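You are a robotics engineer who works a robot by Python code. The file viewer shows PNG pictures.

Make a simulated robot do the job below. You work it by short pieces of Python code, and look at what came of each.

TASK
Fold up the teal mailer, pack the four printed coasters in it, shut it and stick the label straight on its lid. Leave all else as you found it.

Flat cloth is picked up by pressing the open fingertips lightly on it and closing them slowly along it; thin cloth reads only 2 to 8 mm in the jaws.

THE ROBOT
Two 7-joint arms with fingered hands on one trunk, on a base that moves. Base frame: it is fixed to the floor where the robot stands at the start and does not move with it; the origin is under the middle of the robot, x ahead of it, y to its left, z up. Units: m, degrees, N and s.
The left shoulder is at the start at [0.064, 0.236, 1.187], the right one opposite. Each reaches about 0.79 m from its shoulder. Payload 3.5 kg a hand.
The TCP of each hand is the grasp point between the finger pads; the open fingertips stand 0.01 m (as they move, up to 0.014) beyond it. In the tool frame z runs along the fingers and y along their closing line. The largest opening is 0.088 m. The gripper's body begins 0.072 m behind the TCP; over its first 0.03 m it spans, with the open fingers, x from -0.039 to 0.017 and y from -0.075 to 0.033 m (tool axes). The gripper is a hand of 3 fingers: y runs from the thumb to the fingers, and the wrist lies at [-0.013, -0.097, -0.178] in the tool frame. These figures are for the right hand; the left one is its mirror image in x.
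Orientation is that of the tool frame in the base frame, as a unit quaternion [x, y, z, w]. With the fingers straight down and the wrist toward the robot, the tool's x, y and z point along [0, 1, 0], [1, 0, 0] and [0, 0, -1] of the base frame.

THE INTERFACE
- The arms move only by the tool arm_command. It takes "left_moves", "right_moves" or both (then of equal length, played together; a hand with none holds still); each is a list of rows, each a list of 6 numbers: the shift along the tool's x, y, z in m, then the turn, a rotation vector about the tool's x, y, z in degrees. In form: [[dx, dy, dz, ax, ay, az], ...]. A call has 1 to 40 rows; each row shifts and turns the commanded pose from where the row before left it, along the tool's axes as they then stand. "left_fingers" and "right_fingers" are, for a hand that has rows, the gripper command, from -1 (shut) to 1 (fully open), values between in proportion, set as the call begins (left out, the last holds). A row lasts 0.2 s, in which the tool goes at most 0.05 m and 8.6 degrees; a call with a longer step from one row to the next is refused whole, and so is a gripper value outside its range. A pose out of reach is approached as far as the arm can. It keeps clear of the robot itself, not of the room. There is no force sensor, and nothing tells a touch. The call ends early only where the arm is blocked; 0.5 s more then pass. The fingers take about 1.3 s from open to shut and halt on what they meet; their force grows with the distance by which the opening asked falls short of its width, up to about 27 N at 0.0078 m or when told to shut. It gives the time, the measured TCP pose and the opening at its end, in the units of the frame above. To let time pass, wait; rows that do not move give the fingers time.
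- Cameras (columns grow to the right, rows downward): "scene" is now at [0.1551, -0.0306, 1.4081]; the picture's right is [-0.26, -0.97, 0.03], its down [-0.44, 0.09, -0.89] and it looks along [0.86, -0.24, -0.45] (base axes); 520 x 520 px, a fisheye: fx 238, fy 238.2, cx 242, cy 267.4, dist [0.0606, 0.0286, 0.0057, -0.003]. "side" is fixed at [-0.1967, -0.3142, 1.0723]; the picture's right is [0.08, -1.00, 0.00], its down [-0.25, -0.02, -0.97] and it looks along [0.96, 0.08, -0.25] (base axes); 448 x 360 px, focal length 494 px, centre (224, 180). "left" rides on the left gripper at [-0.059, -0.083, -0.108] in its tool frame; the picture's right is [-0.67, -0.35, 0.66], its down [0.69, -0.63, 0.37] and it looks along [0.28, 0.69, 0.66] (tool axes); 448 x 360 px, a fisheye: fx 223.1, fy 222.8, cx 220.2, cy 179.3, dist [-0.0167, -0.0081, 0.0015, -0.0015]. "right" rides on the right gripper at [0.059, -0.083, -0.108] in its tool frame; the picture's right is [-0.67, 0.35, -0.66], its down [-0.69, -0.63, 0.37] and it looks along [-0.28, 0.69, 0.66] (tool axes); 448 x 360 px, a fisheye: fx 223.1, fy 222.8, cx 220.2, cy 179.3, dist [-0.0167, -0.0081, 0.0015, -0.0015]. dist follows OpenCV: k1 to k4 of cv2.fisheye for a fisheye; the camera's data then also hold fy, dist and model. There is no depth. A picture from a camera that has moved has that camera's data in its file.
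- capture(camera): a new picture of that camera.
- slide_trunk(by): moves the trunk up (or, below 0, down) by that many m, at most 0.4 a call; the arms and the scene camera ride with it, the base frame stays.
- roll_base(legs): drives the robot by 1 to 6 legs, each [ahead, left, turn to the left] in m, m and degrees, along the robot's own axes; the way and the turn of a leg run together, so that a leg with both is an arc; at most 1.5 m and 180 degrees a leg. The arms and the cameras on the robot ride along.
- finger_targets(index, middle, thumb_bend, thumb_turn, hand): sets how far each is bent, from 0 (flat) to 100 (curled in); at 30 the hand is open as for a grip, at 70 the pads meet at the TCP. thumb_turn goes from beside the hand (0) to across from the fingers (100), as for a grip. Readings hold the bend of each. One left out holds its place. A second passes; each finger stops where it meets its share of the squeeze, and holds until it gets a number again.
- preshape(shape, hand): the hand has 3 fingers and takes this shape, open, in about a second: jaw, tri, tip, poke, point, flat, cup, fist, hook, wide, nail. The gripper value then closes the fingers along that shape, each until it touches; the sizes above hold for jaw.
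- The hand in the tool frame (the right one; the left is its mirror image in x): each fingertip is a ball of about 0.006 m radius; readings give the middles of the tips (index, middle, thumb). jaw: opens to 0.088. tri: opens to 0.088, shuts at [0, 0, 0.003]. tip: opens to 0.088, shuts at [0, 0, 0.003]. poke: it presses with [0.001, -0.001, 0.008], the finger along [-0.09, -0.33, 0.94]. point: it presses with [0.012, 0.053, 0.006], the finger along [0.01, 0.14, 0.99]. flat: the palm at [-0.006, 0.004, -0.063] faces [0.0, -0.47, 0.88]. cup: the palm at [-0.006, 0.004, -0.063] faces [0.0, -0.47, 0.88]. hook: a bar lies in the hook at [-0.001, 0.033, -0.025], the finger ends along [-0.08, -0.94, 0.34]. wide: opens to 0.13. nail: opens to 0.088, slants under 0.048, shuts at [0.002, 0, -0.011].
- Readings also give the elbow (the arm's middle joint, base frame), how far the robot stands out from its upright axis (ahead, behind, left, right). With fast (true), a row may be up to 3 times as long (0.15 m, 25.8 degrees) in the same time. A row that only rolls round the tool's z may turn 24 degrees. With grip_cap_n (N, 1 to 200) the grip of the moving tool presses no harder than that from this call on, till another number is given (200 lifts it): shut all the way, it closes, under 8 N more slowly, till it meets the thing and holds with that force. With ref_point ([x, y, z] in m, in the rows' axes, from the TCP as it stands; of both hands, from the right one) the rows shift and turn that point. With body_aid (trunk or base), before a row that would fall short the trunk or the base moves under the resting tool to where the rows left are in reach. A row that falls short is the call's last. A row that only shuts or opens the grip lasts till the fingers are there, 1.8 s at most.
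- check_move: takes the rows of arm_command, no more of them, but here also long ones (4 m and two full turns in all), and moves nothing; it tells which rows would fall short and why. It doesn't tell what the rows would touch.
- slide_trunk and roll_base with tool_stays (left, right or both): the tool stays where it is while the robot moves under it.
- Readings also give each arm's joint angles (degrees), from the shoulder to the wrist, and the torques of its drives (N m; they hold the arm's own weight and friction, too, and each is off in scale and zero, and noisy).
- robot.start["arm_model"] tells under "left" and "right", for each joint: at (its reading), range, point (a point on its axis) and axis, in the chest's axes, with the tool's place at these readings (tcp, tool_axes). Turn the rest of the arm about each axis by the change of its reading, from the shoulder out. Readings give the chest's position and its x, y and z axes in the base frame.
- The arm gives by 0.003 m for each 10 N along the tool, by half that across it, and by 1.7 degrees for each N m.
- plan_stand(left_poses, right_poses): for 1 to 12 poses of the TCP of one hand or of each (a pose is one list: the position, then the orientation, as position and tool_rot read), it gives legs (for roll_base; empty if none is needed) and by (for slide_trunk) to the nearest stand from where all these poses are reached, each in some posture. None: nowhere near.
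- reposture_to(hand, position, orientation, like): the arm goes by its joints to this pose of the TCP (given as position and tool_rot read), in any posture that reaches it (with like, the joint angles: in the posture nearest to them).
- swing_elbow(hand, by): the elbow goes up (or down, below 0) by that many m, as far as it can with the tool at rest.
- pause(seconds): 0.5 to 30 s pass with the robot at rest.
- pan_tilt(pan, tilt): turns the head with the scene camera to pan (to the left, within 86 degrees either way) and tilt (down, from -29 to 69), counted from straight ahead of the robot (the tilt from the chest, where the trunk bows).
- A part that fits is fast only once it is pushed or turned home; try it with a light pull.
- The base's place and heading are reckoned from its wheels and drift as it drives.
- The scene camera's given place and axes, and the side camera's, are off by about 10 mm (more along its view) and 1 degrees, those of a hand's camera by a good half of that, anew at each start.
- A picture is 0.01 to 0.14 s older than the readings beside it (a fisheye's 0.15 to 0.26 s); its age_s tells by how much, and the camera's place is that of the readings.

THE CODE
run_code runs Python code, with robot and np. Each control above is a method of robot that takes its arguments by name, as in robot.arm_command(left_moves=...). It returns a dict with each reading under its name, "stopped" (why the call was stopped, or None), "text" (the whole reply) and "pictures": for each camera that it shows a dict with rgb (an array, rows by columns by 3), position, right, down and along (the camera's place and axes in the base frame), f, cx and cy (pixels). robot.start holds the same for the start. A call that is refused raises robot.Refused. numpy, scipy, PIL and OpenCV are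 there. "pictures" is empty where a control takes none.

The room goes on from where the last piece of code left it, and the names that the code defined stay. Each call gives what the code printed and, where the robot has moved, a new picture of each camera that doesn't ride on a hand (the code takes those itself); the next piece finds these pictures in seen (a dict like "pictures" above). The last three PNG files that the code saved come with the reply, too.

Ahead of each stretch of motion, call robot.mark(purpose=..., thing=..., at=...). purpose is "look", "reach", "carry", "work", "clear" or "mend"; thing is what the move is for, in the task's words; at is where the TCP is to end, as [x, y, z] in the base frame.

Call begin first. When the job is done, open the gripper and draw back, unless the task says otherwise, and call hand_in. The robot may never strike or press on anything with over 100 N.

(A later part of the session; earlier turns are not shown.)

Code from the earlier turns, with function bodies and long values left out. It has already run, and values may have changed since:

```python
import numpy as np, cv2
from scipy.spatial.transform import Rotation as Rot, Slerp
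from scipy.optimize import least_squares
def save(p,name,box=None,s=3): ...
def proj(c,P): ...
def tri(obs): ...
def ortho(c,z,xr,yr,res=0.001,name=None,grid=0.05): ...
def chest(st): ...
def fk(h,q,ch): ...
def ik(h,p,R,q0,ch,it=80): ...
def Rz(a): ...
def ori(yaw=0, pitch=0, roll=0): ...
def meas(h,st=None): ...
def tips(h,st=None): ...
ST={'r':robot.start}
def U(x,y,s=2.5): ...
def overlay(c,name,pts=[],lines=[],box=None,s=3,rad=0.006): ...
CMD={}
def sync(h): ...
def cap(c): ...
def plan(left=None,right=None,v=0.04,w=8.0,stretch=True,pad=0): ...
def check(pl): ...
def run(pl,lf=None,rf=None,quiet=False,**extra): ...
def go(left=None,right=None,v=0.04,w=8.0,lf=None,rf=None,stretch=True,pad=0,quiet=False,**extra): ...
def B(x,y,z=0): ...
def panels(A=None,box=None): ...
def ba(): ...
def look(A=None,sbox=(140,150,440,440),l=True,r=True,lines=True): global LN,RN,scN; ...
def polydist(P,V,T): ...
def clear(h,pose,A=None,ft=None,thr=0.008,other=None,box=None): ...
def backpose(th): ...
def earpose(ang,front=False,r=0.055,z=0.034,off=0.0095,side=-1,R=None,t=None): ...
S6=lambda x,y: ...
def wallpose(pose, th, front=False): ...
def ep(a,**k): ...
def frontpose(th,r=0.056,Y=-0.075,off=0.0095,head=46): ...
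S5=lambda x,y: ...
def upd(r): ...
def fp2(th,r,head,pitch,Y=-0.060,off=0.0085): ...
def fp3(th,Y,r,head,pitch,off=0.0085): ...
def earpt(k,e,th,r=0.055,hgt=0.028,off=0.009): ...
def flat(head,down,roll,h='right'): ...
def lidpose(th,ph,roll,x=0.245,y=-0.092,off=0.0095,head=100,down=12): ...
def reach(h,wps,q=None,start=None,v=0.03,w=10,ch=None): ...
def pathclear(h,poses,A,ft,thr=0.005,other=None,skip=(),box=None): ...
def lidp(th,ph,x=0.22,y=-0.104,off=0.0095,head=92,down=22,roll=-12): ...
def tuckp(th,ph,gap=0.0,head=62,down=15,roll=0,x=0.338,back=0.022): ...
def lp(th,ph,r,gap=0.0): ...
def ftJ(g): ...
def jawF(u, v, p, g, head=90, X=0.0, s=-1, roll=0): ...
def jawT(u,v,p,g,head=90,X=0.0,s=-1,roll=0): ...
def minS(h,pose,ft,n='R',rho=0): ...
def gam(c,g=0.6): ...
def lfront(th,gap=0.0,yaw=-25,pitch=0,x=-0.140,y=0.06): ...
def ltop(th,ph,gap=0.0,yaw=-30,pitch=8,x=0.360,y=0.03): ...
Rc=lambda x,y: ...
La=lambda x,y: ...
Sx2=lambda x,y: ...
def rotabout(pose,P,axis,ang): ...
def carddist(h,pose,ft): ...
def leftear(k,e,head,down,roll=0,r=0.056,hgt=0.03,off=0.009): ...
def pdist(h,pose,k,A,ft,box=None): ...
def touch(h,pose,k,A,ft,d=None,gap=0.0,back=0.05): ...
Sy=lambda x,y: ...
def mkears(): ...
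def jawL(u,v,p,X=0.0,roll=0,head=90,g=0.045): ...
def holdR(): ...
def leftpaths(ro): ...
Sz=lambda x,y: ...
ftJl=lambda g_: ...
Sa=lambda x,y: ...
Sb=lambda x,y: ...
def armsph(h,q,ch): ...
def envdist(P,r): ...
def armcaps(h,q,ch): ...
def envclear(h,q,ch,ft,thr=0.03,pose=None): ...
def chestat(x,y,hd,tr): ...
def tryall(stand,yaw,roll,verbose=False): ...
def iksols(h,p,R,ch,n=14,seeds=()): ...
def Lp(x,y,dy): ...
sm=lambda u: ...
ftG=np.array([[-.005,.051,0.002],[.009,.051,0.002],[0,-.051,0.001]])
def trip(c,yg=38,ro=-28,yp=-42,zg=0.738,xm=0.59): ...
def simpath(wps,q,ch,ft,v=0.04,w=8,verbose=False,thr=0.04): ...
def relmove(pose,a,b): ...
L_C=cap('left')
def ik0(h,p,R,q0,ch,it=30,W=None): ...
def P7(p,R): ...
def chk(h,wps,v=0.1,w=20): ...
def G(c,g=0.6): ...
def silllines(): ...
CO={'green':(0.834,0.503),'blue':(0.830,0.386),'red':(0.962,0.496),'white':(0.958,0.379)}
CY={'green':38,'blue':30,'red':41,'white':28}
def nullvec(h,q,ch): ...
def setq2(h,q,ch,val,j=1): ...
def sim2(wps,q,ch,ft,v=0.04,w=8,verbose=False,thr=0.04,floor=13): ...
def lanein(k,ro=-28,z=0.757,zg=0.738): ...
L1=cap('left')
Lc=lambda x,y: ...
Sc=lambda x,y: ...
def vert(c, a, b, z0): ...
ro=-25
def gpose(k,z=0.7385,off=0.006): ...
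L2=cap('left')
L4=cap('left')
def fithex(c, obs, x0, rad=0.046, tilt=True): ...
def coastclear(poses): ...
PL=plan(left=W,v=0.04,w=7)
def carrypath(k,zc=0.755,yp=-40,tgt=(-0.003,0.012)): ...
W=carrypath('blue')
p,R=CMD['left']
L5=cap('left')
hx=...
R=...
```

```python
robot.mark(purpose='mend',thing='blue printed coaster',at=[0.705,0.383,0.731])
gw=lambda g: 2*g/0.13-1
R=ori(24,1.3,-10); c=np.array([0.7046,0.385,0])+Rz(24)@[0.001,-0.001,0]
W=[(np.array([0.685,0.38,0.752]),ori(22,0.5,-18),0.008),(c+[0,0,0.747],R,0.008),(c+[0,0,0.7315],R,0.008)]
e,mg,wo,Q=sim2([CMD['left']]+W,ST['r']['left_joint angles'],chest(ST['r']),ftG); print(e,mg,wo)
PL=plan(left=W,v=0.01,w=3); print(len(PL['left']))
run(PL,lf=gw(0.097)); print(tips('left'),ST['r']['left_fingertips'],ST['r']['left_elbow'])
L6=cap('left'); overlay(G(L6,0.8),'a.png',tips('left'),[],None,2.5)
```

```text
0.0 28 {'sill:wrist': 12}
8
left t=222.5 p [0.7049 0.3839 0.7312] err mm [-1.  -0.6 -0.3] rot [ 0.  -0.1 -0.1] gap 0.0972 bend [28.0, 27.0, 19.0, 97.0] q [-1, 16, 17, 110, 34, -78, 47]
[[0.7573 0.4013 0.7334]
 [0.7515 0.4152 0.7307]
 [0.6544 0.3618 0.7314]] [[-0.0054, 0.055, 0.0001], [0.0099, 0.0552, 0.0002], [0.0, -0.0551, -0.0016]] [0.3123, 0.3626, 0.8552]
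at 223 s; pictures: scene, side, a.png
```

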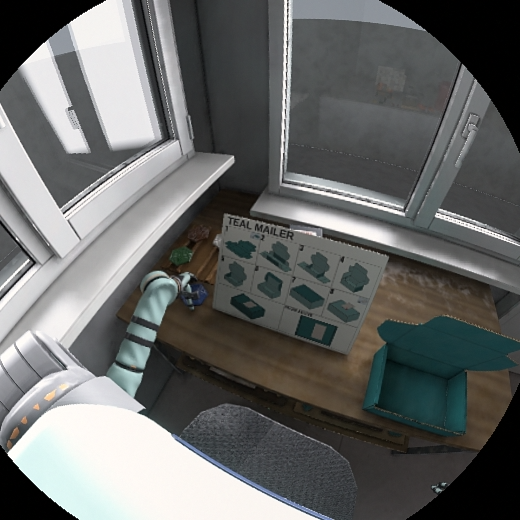

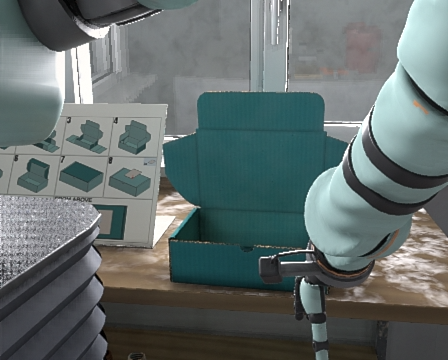

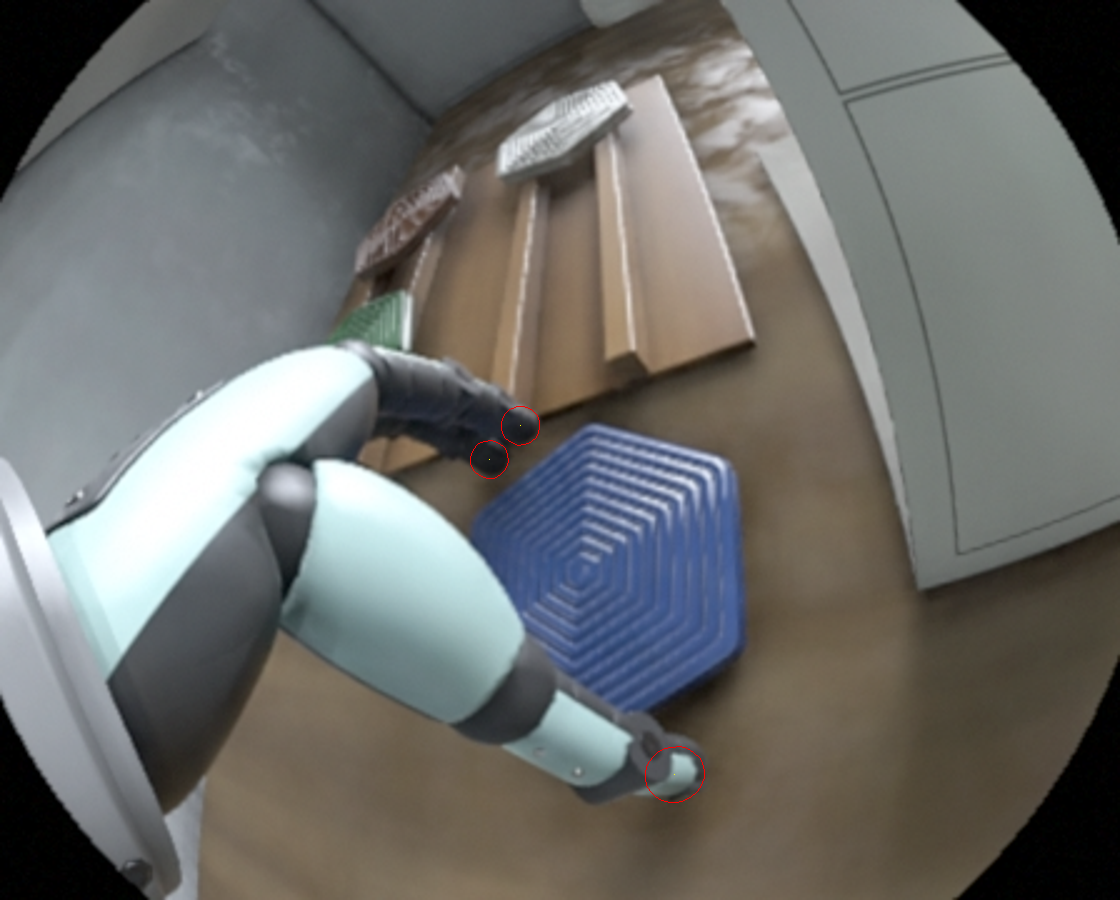

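```python
print(fithex(L6,[(None,U(582,573)),(0,U(593,422)),(-1,U(733,462)),(-2,U(745,635)),(1,U(474,518))],[0.70,0.385,0.73,-8]))
print(tri([(L5,U(563,500)),(L6,U(582,573))]),tri([(L5,U(688,428)),(L6,U(733,462))]))
p,R=CMD['left']; g=(p+[0,0,-0.0006],R)
run({'left':[g]*4},lf=-1,grip_cap_n=8); print(tips('left'),ST['r']['left_fingertips'])
L7=cap('left'); overlay(G(L7,0.8),'a.png',tips('left'),[],None,2.5)
```

```text
(array([0.7076, 0.3836, 0.7278]), np.float64(-4.1748747734510845), array([3.0415, 2.4635]), np.float64(1.6110623506848754))
(array([0.7114, 0.3897, 0.7194]), [0.0007227686950129334, 0.0007227686950125805]) (array([0.7272, 0.3423, 0.7244]), [0.0003974366850456538, 0.00039743668504569235])
left t=224.3 p [0.705  0.3839 0.7316] err mm [-0.9 -0.6  0.7] rot [0. 0. 0.] gap 0.0805 bend [36.0, 36.0, 22.0, 98.0] q [-1, 16, 17, 110, 34, -78, 47]
[[0.7473 0.3971 0.7292]
 [0.7414 0.4089 0.7285]
 [0.6617 0.3643 0.7281]] [[-0.0045, 0.0439, 0.0042], [0.0086, 0.0434, 0.0026], [0.0002, -0.0476, 0.0024]]
at 224 s; pictures: scene, side, a.png
```

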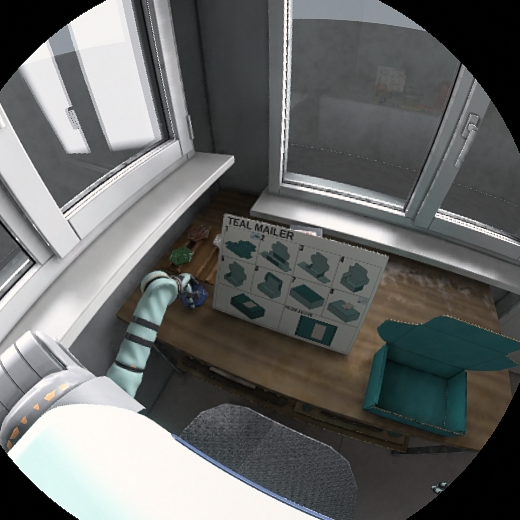

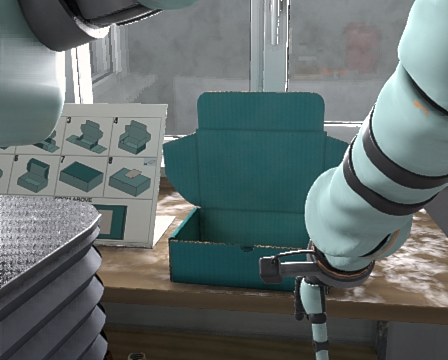

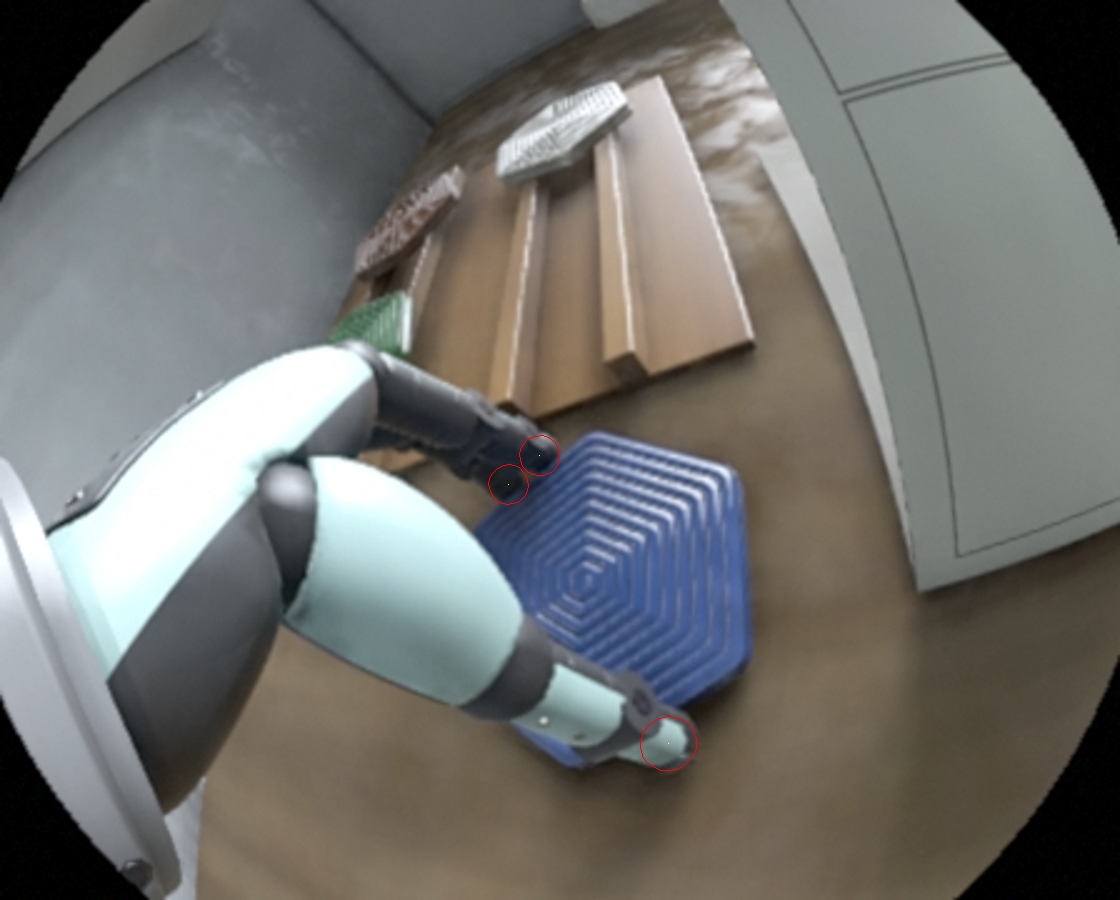

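```python
save(G(L7,0.6),'a.png',(180,150,260,220),14)
hx=fithex(L7,[(None,U(583,582)),(0,U(597,430)),(-1,U(738,468)),(-2,U(752,655)),(3,U(572,768))],[0.70,0.385,0.73,-8],tilt=False); print(hx)
for rad in (0.046,0.047,0.048): print(rad,fithex(L7,[(None,U(583,582)),(0,U(597,430)),(-1,U(738,468)),(-2,U(752,655)),(3,U(572,768))],[0.70,0.385,0.73,-8],rad,tilt=False))
overlay(G(L7,0.6),'b.png',tips('left'),[],(180,150,260,220),14)
# table height here from the card's corner, seen from several hand poses
print(tri([(L1,U(879,779)),(L5,U(823,516)),(L6,U(920,590)),(L_C,U(373,789))]))
print(tri([(L1,U(790,520)),(L2,U(855,842)),(L5,U(705,353)),(L6,U(754,341))]))
```

```text
(array([0.7036, 0.3823, 0.7294]), np.float64(-5.453647628957604), array([0.0027, 0.0051]), np.float64(1.5980266757745767))
0.046 (array([0.7036, 0.3823, 0.7294]), np.float64(-5.453647628957604), array([0.0027, 0.0051]), np.float64(1.5980266757745767))
0.047 (array([0.7047, 0.3836, 0.727 ]), np.float64(-5.453647453907511), array([0.0027, 0.0051]), np.float64(1.5980266512540595))
0.048 (array([0.7058, 0.385 , 0.7246]), np.float64(-5.453647240678276), array([0.0027, 0.0051]), np.float64(1.5980266214339736))
(array([0.6825, 0.3064, 0.7228]), [0.0013490903338693274, 0.0010740695684677312, 0.000441643571845476, 0.00196178552238301])
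(array([0.7643, 0.3275, 0.7237]), [0.00035685535737228264, 0.0008846015073659133, 0.0010907129236762988, 0.0005090325614168921])
at 224 s; pictures: a.png, b.png
```

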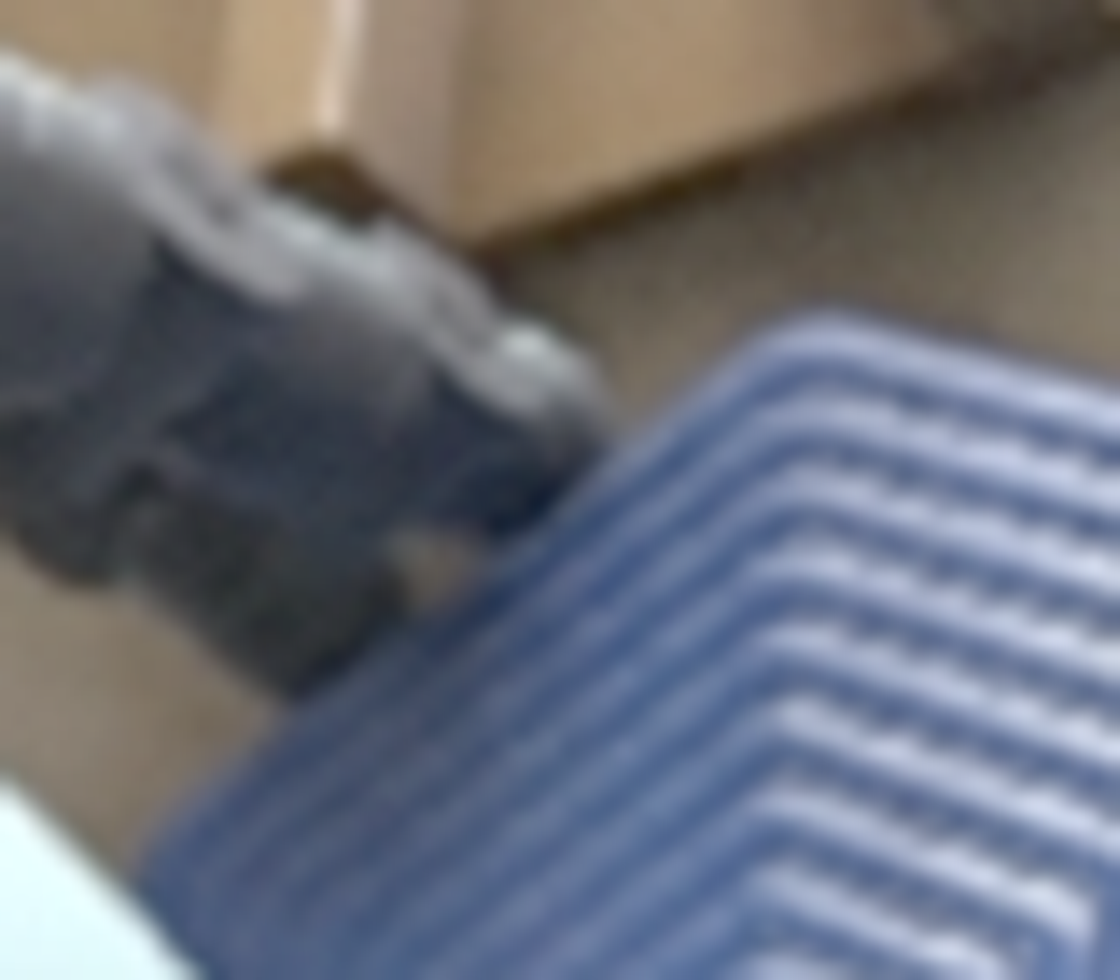

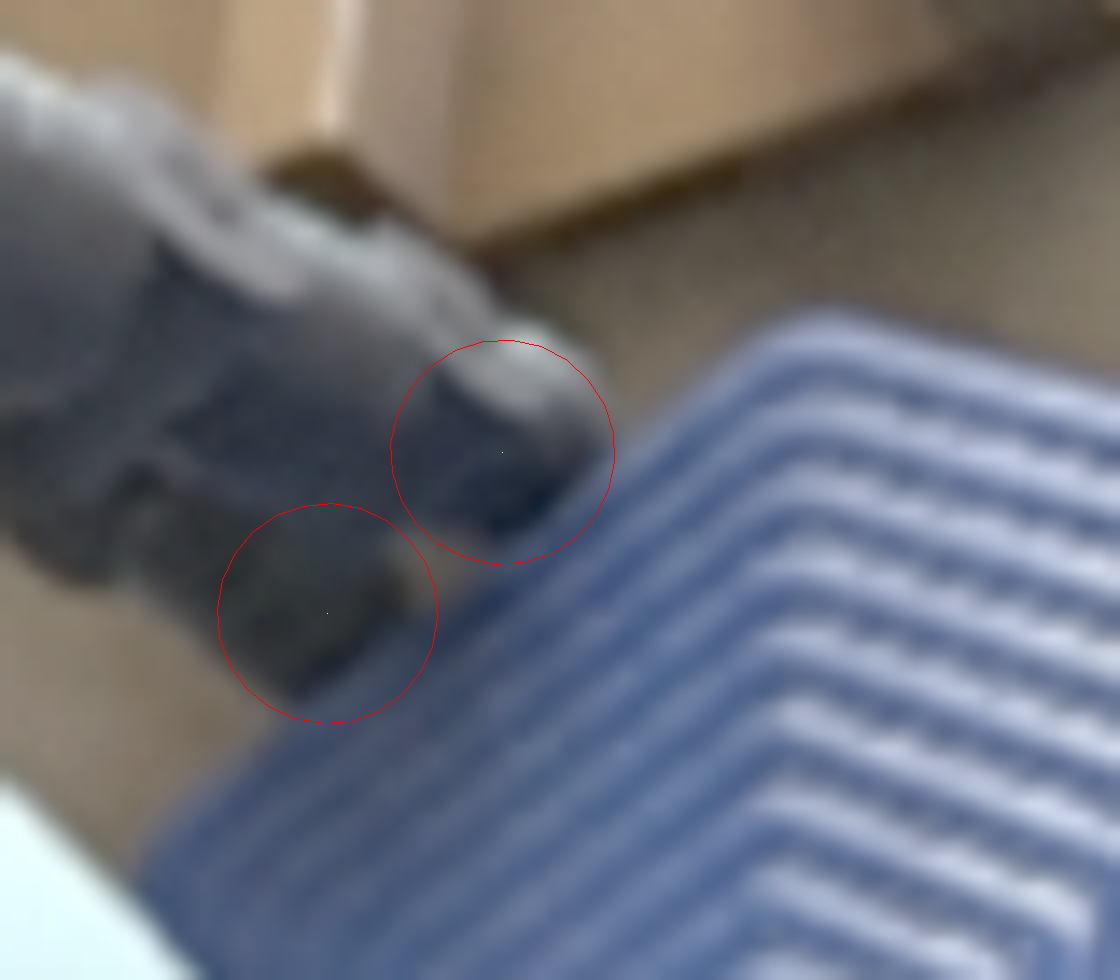

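```python
p,R=CMD['left']; g=(p+[0,0,-0.0035],R)
run({'left':[g]*2},lf=-1,grip_cap_n=2); print(tips('left'))
L8=cap('left'); overlay(G(L8,0.6),'a.png',tips('left'),[],(180,150,310,320),6)
```

```text
left t=225.2 p [0.7055 0.3851 0.7305] err mm [-0.4  0.6  3.1] rot [ 0.1 -0.2  0.1] gap 0.0767 bend [36.0, 36.0, 34.0, 98.0] q [-1, 15, 17, 110, 33, -77, 47]
[[0.7477 0.3983 0.7285]
 [0.7422 0.4113 0.7275]
 [0.6622 0.3655 0.7268]]
at 225 s; pictures: scene, side, a.png
```

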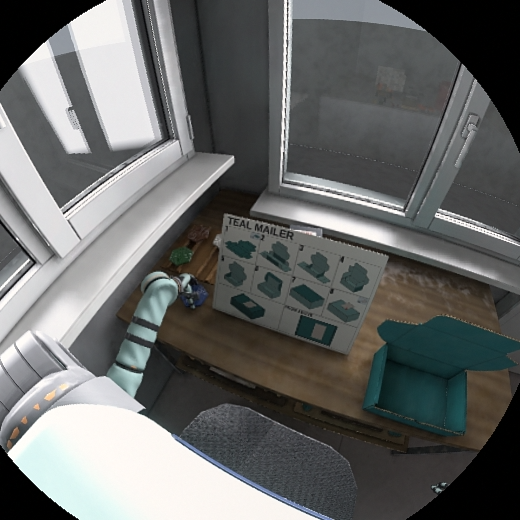

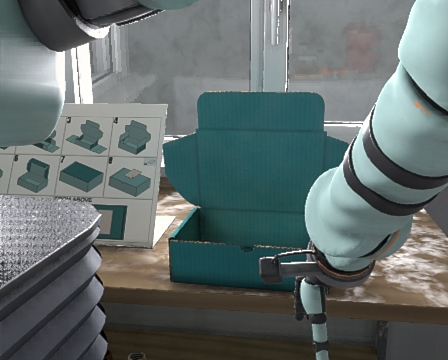

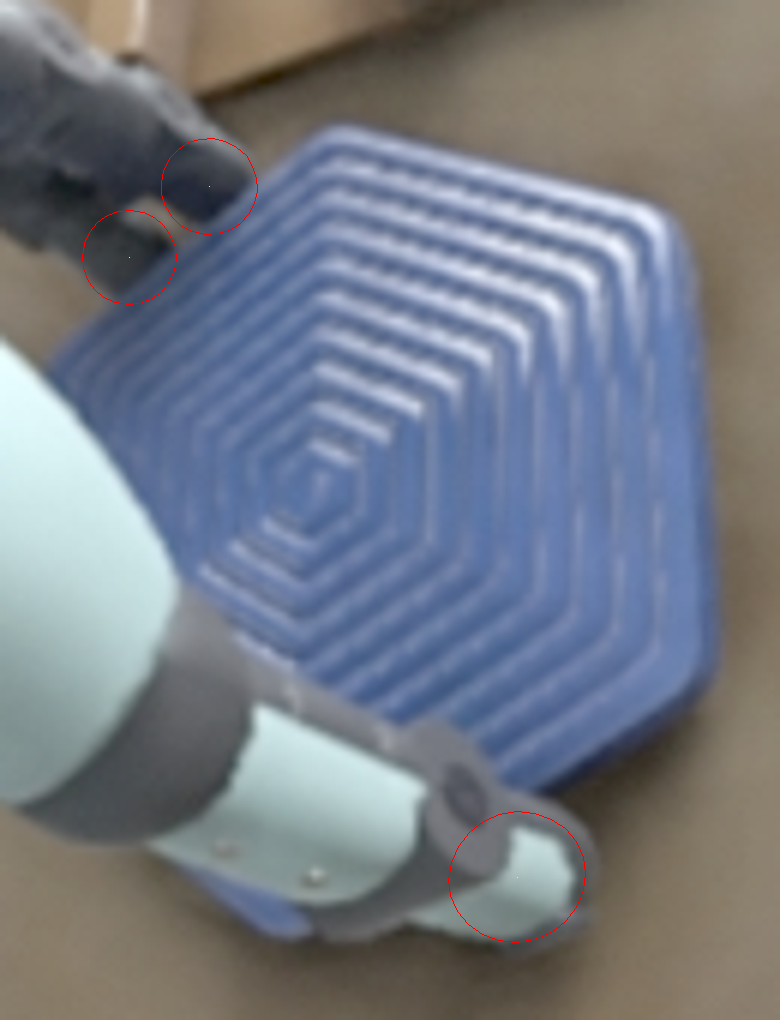

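```python
robot.mark(purpose='carry',thing='blue printed coaster',at=B(0,0.012,0.01).tolist())
p,R=CMD['left']; Rg=R.copy(); yg=24
Ry_=lambda y: Rz(y-yg)@Rg
W=[(p+[0,0,0.003],R,0.003),(p+[0,0,0.017],R,0.008),(np.array([0.66,0.378,0.748]),Ry_(17),0.025),(np.array([0.612,0.325,0.75]),Ry_(4)),(np.array([0.605,0.22,0.755]),Ry_(-16)),(np.array([0.60,0.08,0.765]),Ry_(-38))]
e,mg,wo,Q=sim2([CMD['left']]+W,ST['r']['left_joint angles'],chest(ST['r']),ftG,v=0.035,w=7); print(e,mg,wo)
PL=plan(left=W,v=0.035,w=7); print(len(PL['left']),[o for o in coastclear(PL['left']) if o])
if min(wo.values())>8:
    run(PL,lf=-1,grip_cap_n=5); print(ST['r']['left_fingertips'],ST['r']['left_elbow'])
    L9=cap('left'); overlay(G(L9,0.8),'a.png',tips('left'),[],None,2.5)
```

```text
0.0 15 {'sill:wrist': 18, 'card:f': 26}
14 [{'card': 26}, {'card': 26}, {'card': 24}, {'card': 23}, {'card': 23}, {'card': 22}]
left t=229.1 p [0.6006 0.0785 0.7619] err mm [ 0.6 -1.5 -3.1] rot [-0.2  0.1 -0.1] gap 0.0766 bend [36.0, 36.0, 33.0, 98.0] q [1, 13, -20, 125, 48, -90, 27]
[[-0.0051, 0.0433, 0.0026], [0.0104, 0.0431, 0.003], [0.0002, -0.0476, 0.0024]] [0.3201, 0.3277, 0.8453]
at 229 s; pictures: scene, side, a.png
```

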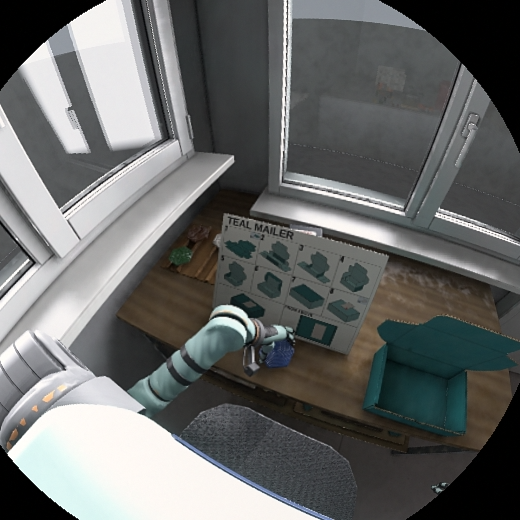

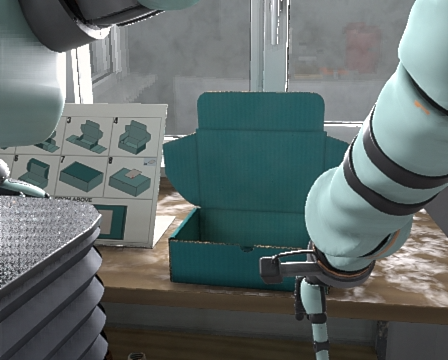

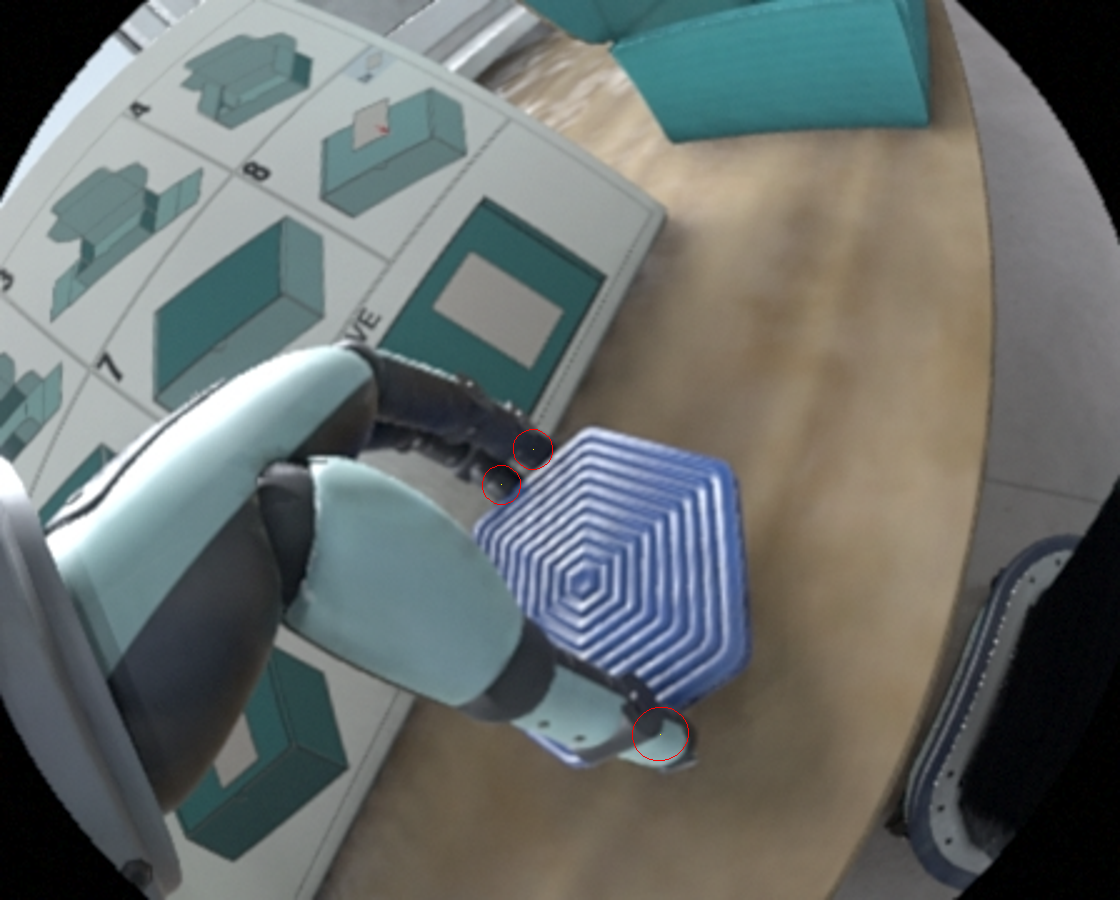

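```python
yp=-48; Rp_=Ry_(yp); tg=(-0.002,0.012)
W=[(np.array([0.595,-0.02,0.80]),Ry_(-46)),(np.array([0.59,-0.11,0.826]),Rp_),(B(tg[0]-0.008,tg[1]+0.03,0.104),Rp_),(B(tg[0]-0.002,tg[1],0.07),Rp_),(B(*tg,0.025),Rp_,0.03),(B(*tg,0.012),Rp_,0.008)]
PL=plan(left=W,v=0.04,w=7); r=check(PL)
for p,o in zip(PL['left'],coastclear(PL['left'])): 
    c=clear('left',p,None,None,0.015)
    if o or c: print(p[0].round(3),o,c)
if 'every row is in reach' in r['text'].split('\n')[0]:
    run(PL); print(tips('left'),ST['r']['left_elbow'],ST['r']['chest position'])
    look(sbox=(340,280,520,460),r=False)
```

```text
every row is in reach
left fingertips at the last pose, as now bent (base frame): [[0.614, -0.331, 0.732], [0.625, -0.321, 0.73], [0.557, -0.26, 0.73]]
[ 0.589 -0.135  0.826] {'iL': 24, 'tL': 24} {}
[ 0.588 -0.173  0.826] {'iL': 24, 'tL': 24} {}
[ 0.587 -0.211  0.826] {'iL': 24, 'tL': 24} {}
[ 0.59  -0.296  0.742] {} {'base:f': 10, 'base:th': 10, 'table:f': 13, 'table:th': 13}
[ 0.59  -0.296  0.734] {} {'base:f': 2, 'base:th': 3, 'table:f': 5, 'table:th': 6}
left t=232.4 p [ 0.5914 -0.2949  0.7334] err mm [ 1.7  0.8 -0.8] rot [0.2 0.2 0.2] gap 0.0762 bend [36.0, 36.0, 33.0, 98.0] q [74, -15, -87, 48, 50, -46, 74]
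[[ 0.6164 -0.3307  0.7325]
 [ 0.6276 -0.3204  0.7294]
 [ 0.5593 -0.2598  0.7301]] [0.526, 0.0765, 1.0069] [0.246, 0.0349, 1.1491]
at 232 s; pictures: scene, side, a.png, b.png
```

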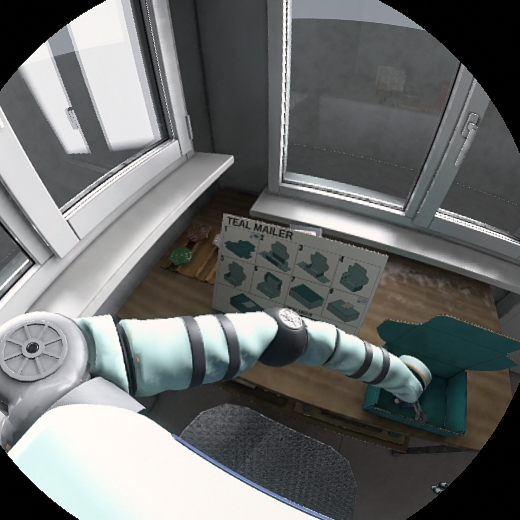

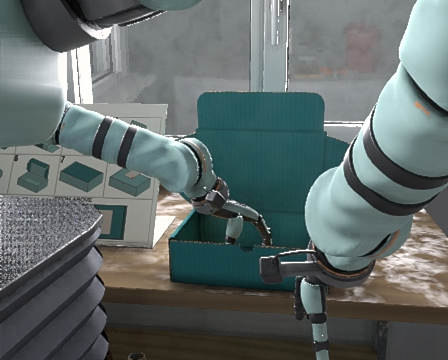

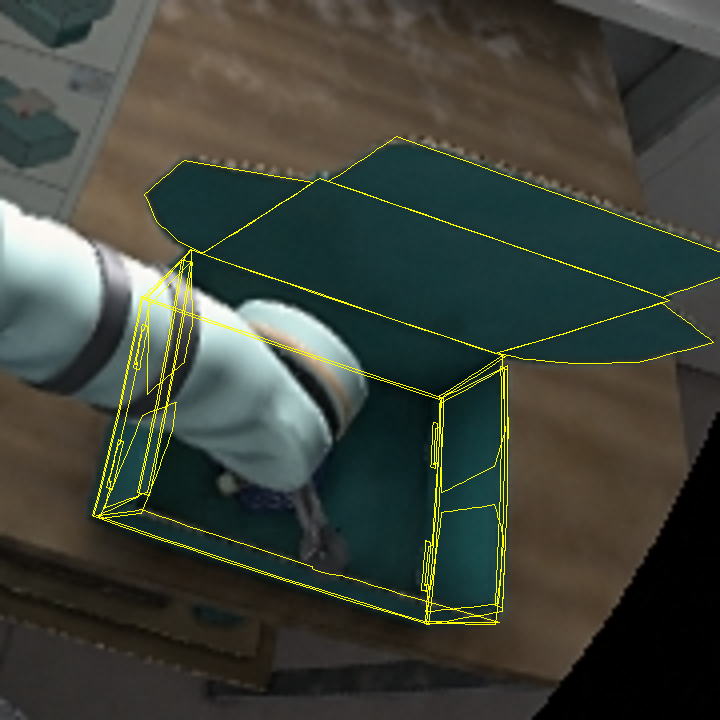

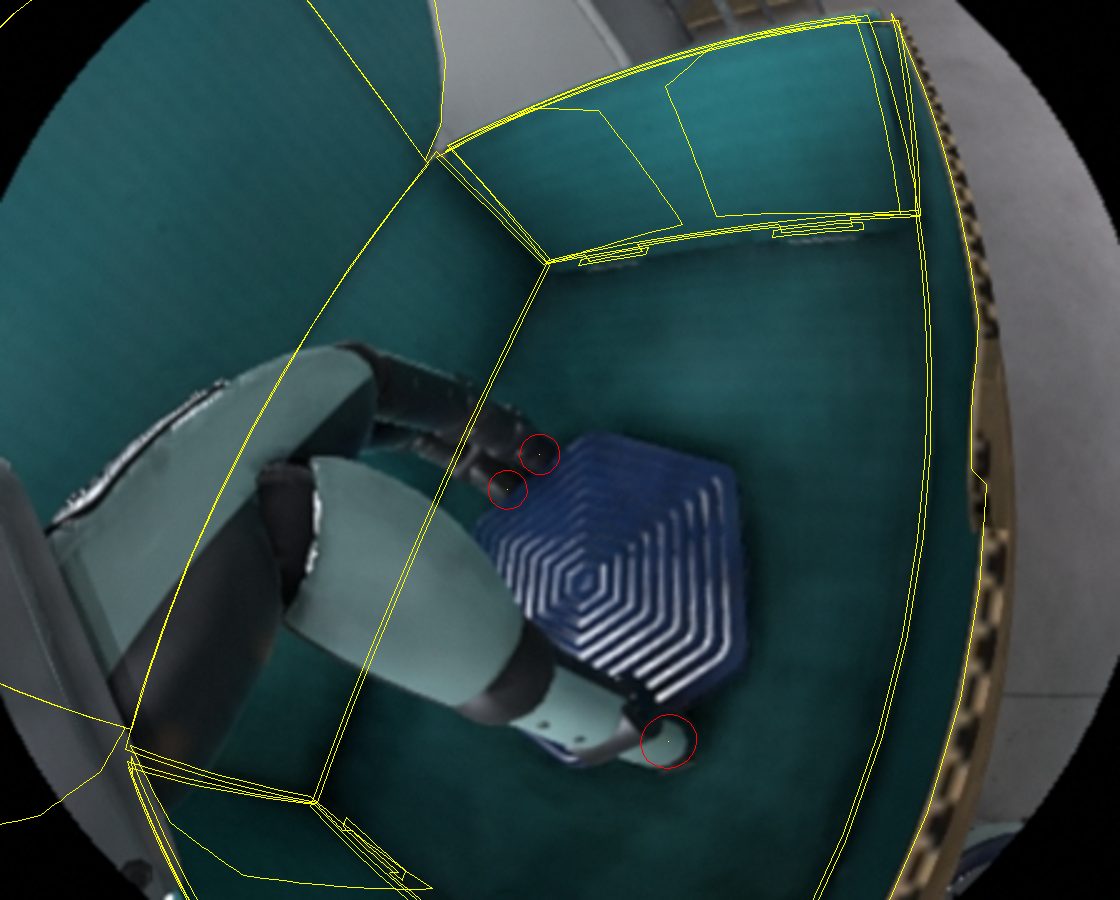

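```python
robot.mark(purpose='clear',thing='blue printed coaster',at=[0.57,-0.25,0.90])
p,R=CMD['left']; STACK=[meas('left')[0].copy()]
W=[(p,R),(p+[0,0,0.002],R,0.001),(p+[-0.003,0.003,0.04],R),(p+[-0.015,0.02,0.11],R),(np.array([0.568,-0.25,0.90]),ori(-44,0,-16))]
PL=plan(left=W,v=0.045,w=8)
for q_ in PL['left'][2:]:
    c=clear('left',q_,None,np.array([[-.005,.058,0],[.009,.058,0],[0,-.058,0]]),0.015)
    if c: print(q_[0].round(3),c)
run(PL,lf=gw(0.102),grip_cap_n=200); print(ST['r']['left_elbow'])
robot.mark(purpose='reach',thing='green printed coaster',at=[0.83,0.50,0.745])
r=upd(robot.slide_trunk(by=-0.06)); sync('left'); sync('right'); print(r['stopped'],r['chest position'],r['left_elbow'],r['left_position'],r['left_joint angles'],r['right_position'])
S2=cap('scene'); L10=cap('left')
ortho(G(S2),0.746,(0.72,1.08),(0.28,0.62),0.0004,'a.png',0.02); save(G(L10),'b.png',None,2)
```

```text
left t=234.6 p [ 0.5679 -0.2515  0.8984] err mm [-0.1 -1.5 -1.6] rot [-0.2 -0.1 -0.1] gap 0.0988 bend [25.0, 25.0, 6.0, 98.0] q [91, 6, -81, 90, 66, -68, 102]
[0.61, 0.1368, 1.1059]
None [0.2695, 0.0322, 1.0846] [0.6131, 0.141, 0.9662] [0.5675, -0.2488, 0.8407] [80.7, 3.0, -67.6, 95.0, 62.0, -87.1, 98.3] [0.3215, -0.3772, 0.6983]
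at 236 s; pictures: scene, side, a.png, b.png
```

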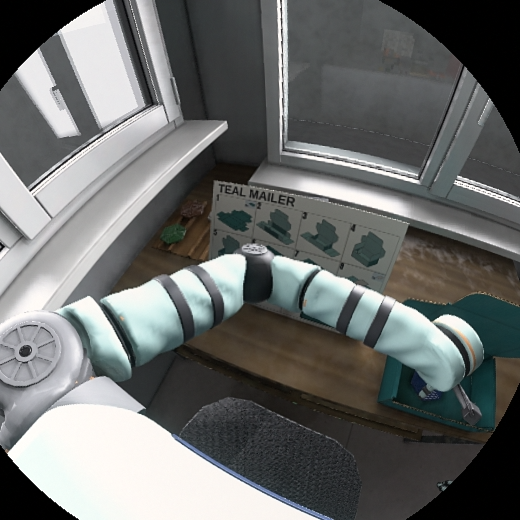

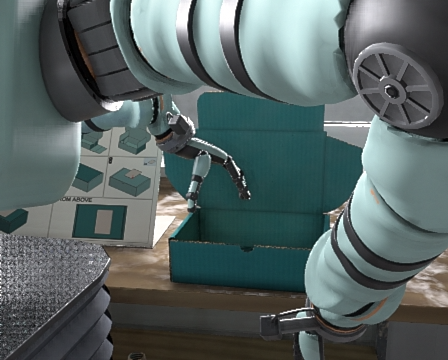

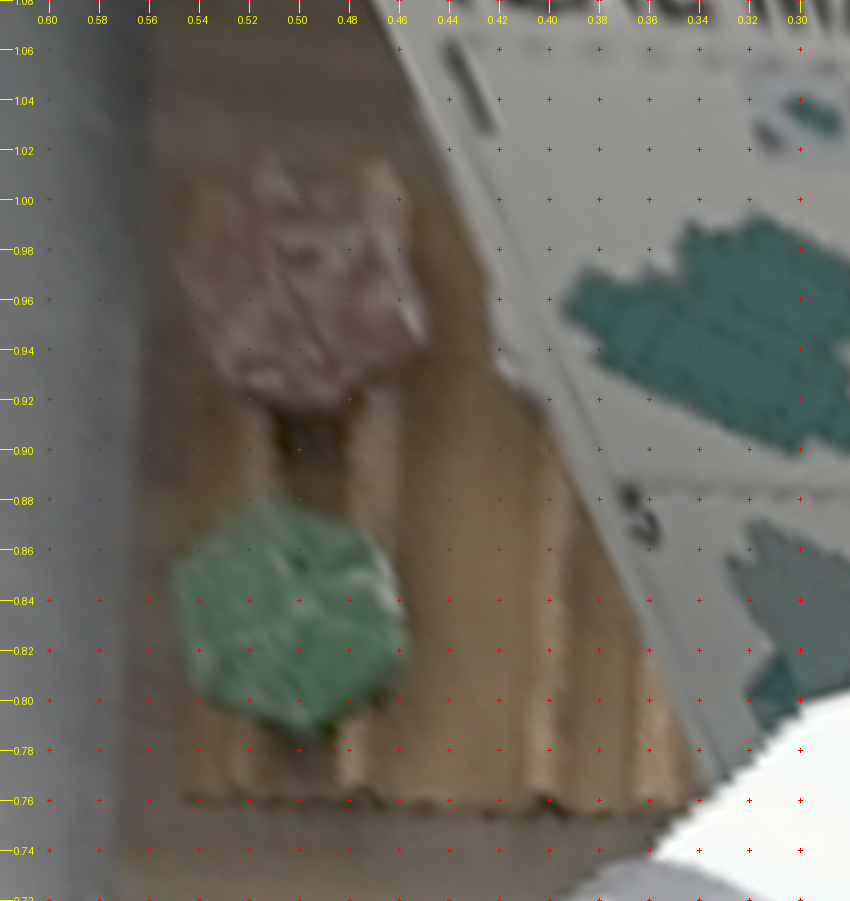

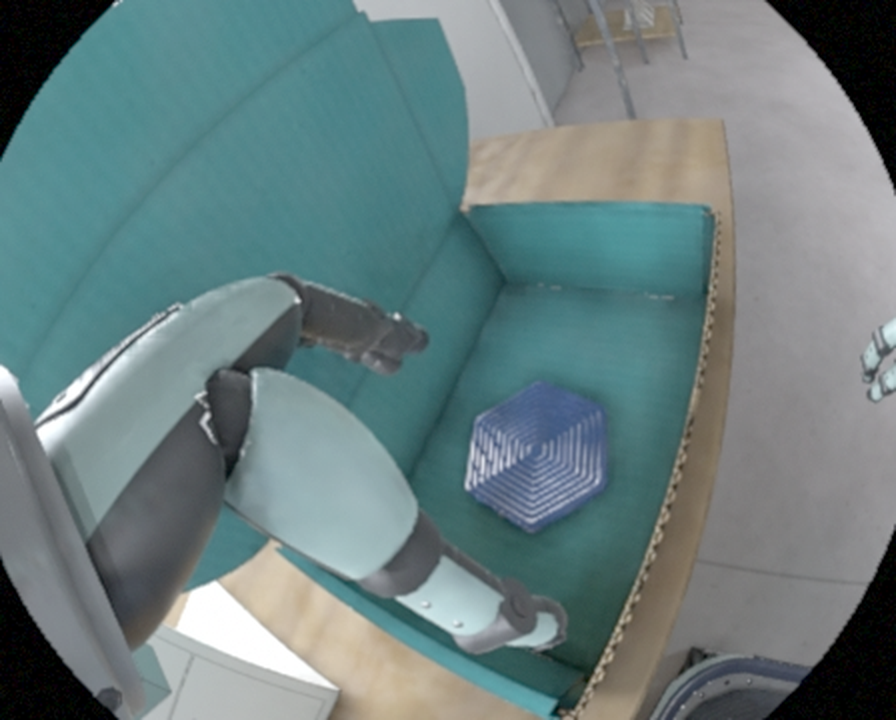

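```python
ch=chest(ST['r']); CO['green']=(0.834,0.503); CY['green']=39
ft97=np.array([[-0.0054,0.055,0.0001],[0.0099,0.0552,0.0002],[0,-0.0551,-0.0016]]); ft102=np.array([[-0.0054,0.057,-0.001],[0.0099,0.057,-0.001],[0,-0.057,-0.003]])
ftC=np.array([[-0.005,0.0435,0.0035],[0.0092,0.0433,0.0028],[0,-0.0476,0.0024]])
rdy=(np.array([0.61,0.19,0.775]),ori(-18,3,-20))
qr=setq2('left',ik('left',*rdy,[0,15,12,135,85,-105,35],ch,20)[0],ch,14.5); print(qr.round(),fk('left',qr,ch)[2][3])
qa=np.array(ST['r']['left_joint angles'])
for t in np.linspace(0,1,11):
    q=qa*(1-t)+qr*t; P=fk('left',q,ch); print(P[0].round(3),P[2][3].round(2),clear('left',P[:2],None,ft102,0.025),envclear('left',q,ch,ft102,0.04))
def gp(c,H,o,lean,pitch=1.2,z=0.7445):
    return (np.r_[np.array(c)+(Rz(H)@[0.002,o,0])[:2],z],ori(H,pitch,-lean))
gG=gp(CO['green'],48,-0.003,20); print(gG[0]+ftC@gG[1].T)
def lanein(g,H,lean=20,z=0.755):
    return [(np.array([0.62,0.32,z]),ori(12,6,-lean)),(np.array([0.72,max(g[0][1]-0.06,0.385),z]),ori(H-12,6,-lean)),(np.r_[g[0][:2]-[0.035,0.012],z],ori(H-3,6,-lean)),(np.r_[g[0][:2],z],ori(H,5,-lean),0.02),(g[0],g[1],0.008)]
e,mg,wo,Q=sim2([rdy]+lanein(gG,48),qr,ch,ft102,verbose=True)
```

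```text
[  -5.   14.    6.  142.   68. -101.   40.] [0.2897 0.3537 0.7918]
[ 0.564 -0.247  0.843] [0.61 0.14 0.97] {} {}
[ 0.56  -0.234  0.854] [0.6  0.16 0.93] {} {}
[ 0.567 -0.214  0.864] [0.58 0.18 0.9 ] {} {}
[ 0.582 -0.187  0.87 ] [0.56 0.21 0.86] {'lid:f': 20, 'dL:f': 20} {}
[ 0.601 -0.152  0.869] [0.53 0.23 0.84] {'lid:f': 23, 'dL:f': 4, 'dL:palm': 19} {}
[ 0.621 -0.109  0.86 ] [0.5  0.25 0.81] {'dL:f': 2} {}
[ 0.636 -0.058  0.846] [0.46 0.27 0.8 ] {} {'card:f': 34}
[ 0.644 -0.001  0.827] [0.42 0.3  0.79] {} {'card:f': 19}
[0.643 0.061 0.807] [0.38 0.32 0.78] {} {'card:f': 12}
[0.632 0.126 0.789] [0.33 0.34 0.78] {} {'card:f': 15}
[0.61  0.19  0.775] [0.29 0.35 0.79] {} {'card:f': 29}
[[0.8711 0.5309 0.7438]
 [0.8609 0.5399 0.7396]
 [0.8064 0.4666 0.7412]]
0 [0.61  0.19  0.775] [  -5   14    6  142   68 -101   40] el [0.29 0.35 0.79] 0.0 {'card:f': 29}
1 [0.613 0.223 0.77 ] [ -9  13  11 143  65 -96  39] el [0.27 0.35 0.8 ] 0.0 {'card:f': 26}
2 [0.615 0.255 0.765] [-12  13  14 142  61 -90  39] el [0.25 0.36 0.8 ] 0.0 {'card:f': 24}
3 [0.618 0.288 0.76 ] [-15  13  18 141  58 -85  40] el [0.23 0.36 0.81] 0.0 {'card:f': 23}
4 [0.621 0.321 0.755] [-17  13  21 140  55 -80  42] el [0.22 0.36 0.81] 0.0 {'card:f': 27}
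5 [0.645 0.35  0.755] [-13  14  24 136  53 -82  46] el [0.25 0.36 0.81] 0.0 {'sill:wrist': 31}
6 [0.669 0.379 0.755] [ -8  15  27 131  51 -83  49] el [0.27 0.37 0.8 ] 0.0 {'sill:wrist': 24}
7 [0.693 0.409 0.755] [ -4  16  30 127  49 -84  52] el [0.3  0.37 0.8 ] 0.0 {'sill:wrist': 20}
8 [0.717 0.438 0.755] [  1  17  32 121  46 -85  55] el [0.32 0.38 0.8 ] 0.0 {'sill:wrist': 20}
9 [0.748 0.459 0.755] [  7  19  33 114  42 -85  57] el [0.36 0.38 0.8 ] 0.0 {'sill:wrist': 20}
10 [0.781 0.478 0.755] [ 13  22  33 107  39 -83  59] el [0.39 0.38 0.8 ] 0.0 {'sill:wrist': 20}
11 [0.809 0.493 0.755] [ 18  23  33 100  35 -82  60] el [0.42 0.38 0.81] 0.0 {'sill:wrist': 19, 'wall:f': 38}
12 [0.827 0.499 0.755] [ 21  25  33  95  34 -81  60] el [0.44 0.39 0.81] 0.0 {'sill:wrist': 18, 'wall:f': 30}
13 [0.838 0.502 0.752] [ 23  25  33  92  33 -82  61] el [0.45 0.39 0.82] 0.0 {'sill:wrist': 19, 'wall:f': 25}
14 [0.838 0.502 0.744] [ 24  26  33  89  35 -83  61] el [0.46 0.39 0.82] 0.0 {'sill:wrist': 21, 'wall:f': 24}
at 236 s; pictures: none, as the robot has not moved
```

```python
def jpath(qa,qb,ch,ft,verbose=False):
    wo={}
    for t in np.linspace(0,1,13):
        q=qa*(1-t)+qb*t; P=fk('left',q,ch); d={**clear('left',P[:2],None,ft,0.03),**envclear('left',q,ch,ft,0.04)}
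        if verbose: print(P[0].round(3),P[2][3].round(2),d)
        for k,v in d.items(): wo[k]=min(v,wo.get(k,999))
    return wo
for tgt,yw in [((0.585,0.0,0.79),-45),((0.58,0.05,0.78),-40),((0.57,-0.03,0.80),-50),((0.59,0.08,0.775),-35),((0.565,0.02,0.78),-50)]:
    P=(np.array(tgt),ori(yw,2,-18)); q=setq2('left',ik('left',*P,[15,14,-10,135,70,-105,45],ch,20)[0],ch,14.5)
    print(tgt,yw,q.round(),fk('left',q,ch)[2][3].round(2),jpath(qa,q,ch,ft102))
    e,mg,wo,Q=sim2([P,(np.array([0.61,0.19,0.765]),ori(-18,3,-20))]+lanein(gG,48),q,ch,ft102); print('    ',e,mg,wo,Q[-1].round())
```

```text
(0.585, 0.0, 0.79) -45 [  21.   14.  -29.  133.   62. -107.   54.] [0.42 0.31 0.79] {'tL:f': 29, 'iL:f': 29}
     0.0 2 {'card:f': 21, 'sill:wrist': 18, 'wall:f': 24} [ 22.  30.  29.  89.  38. -82.  66.]
(0.58, 0.05, 0.78) -40 [  10.   14.  -21.  139.   62. -107.   48.] [0.37 0.33 0.78] {}
     0.0 2 {'card:f': 21, 'sill:wrist': 19, 'wall:f': 24} [ 24.  27.  32.  89.  36. -83.  62.]
(0.57, -0.03, 0.8) -50 [  26.   14.  -35.  132.   64. -108.   57.] [0.45 0.3  0.79] {'tL:f': 26, 'iL:f': 26, 'SL:f': 27}
     0.0 2 {'card:f': 21, 'sill:up': 31, 'sill:wrist': 18, 'wall:f': 24} [ 21.  33.  26.  89.  39. -81.  68.]
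(0.59, 0.08, 0.775) -35 [   6.   15.  -16.  140.   62. -106.   46.] [0.35 0.33 0.78] {}
     0.0 2 {'card:f': 21, 'sill:wrist': 18, 'wall:f': 24} [ 24.  26.  33.  89.  35. -83.  61.]
(0.565, 0.02, 0.78) -50 [  15.   14.  -26.  136.   66. -108.   45.] [0.39 0.32 0.78] {'SL:f': 27, 'tL:f': 25, 'iL:f': 25}
     0.0 2 {'card:f': 21, 'sill:wrist': 18, 'wall:f': 24} [ 24.  27.  32.  89.  36. -83.  62.]
at 236 s; pictures: none, as the robot has not moved
```

```python
mid=(np.array([0.57,-0.12,0.83]),ori(-46,0,-18))
e,mg,wo,Q=sim2([CMD['left'],mid],qa,ch,ft102,verbose=True)
rdy=(np.array([0.60,0.13,0.77]),ori(-28,3,-20)); qr=setq2('left',ik('left',*rdy,[5,15,-10,140,65,-105,45],ch,20)[0],ch,15); print(qr.round())
print(jpath(Q[-1],qr,ch,ft102,True))
```

```text
0 [ 0.568 -0.249  0.841] [ 81   3 -68  94  62 -86  97] el [0.61 0.14 0.97] 0.0 {}
1 [ 0.568 -0.217  0.838] [ 78   9 -68 102  62 -87  98] el [0.62 0.17 0.96] 0.0 {}
2 [ 0.569 -0.184  0.835] [ 75  14 -68 109  62 -88  99] el [0.62 0.2  0.95] 0.0 {}
3 [ 0.569 -0.152  0.833] [ 73  20 -68 115  63 -88  98] el [0.63 0.23 0.95] 0.0 {}
4 [ 0.57 -0.12  0.83] [ 70  26 -67 121  63 -86  97] el [0.63 0.27 0.94] 0.0 {}
[  -0.   15.   -5.  141.   65. -101.   40.]
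[ 0.57 -0.12  0.83] [0.63 0.27 0.94] {}
[ 0.565 -0.118  0.837] [0.61 0.28 0.92] {}
[ 0.563 -0.113  0.843] [0.59 0.28 0.89] {}
[ 0.566 -0.105  0.847] [0.57 0.29 0.87] {}
[ 0.572 -0.093  0.849] [0.55 0.3  0.85] {}
[ 0.58  -0.078  0.849] [0.52 0.31 0.83] {}
[ 0.588 -0.058  0.845] [0.5  0.31 0.82] {}
[ 0.597 -0.036  0.839] [0.47 0.32 0.81] {}
[ 0.604 -0.009  0.829] [0.44 0.33 0.8 ] {}
[0.609 0.021 0.816] [0.41 0.33 0.79] {}
[0.61  0.055 0.802] [0.38 0.34 0.79] {}
[0.608 0.091 0.786] [0.35 0.34 0.78] {'card:f': 35}
[0.6  0.13 0.77] [0.31 0.35 0.79] {'card:f': 34}
{'card:f': 34}
at 236 s; pictures: none, as the robot has not moved
```

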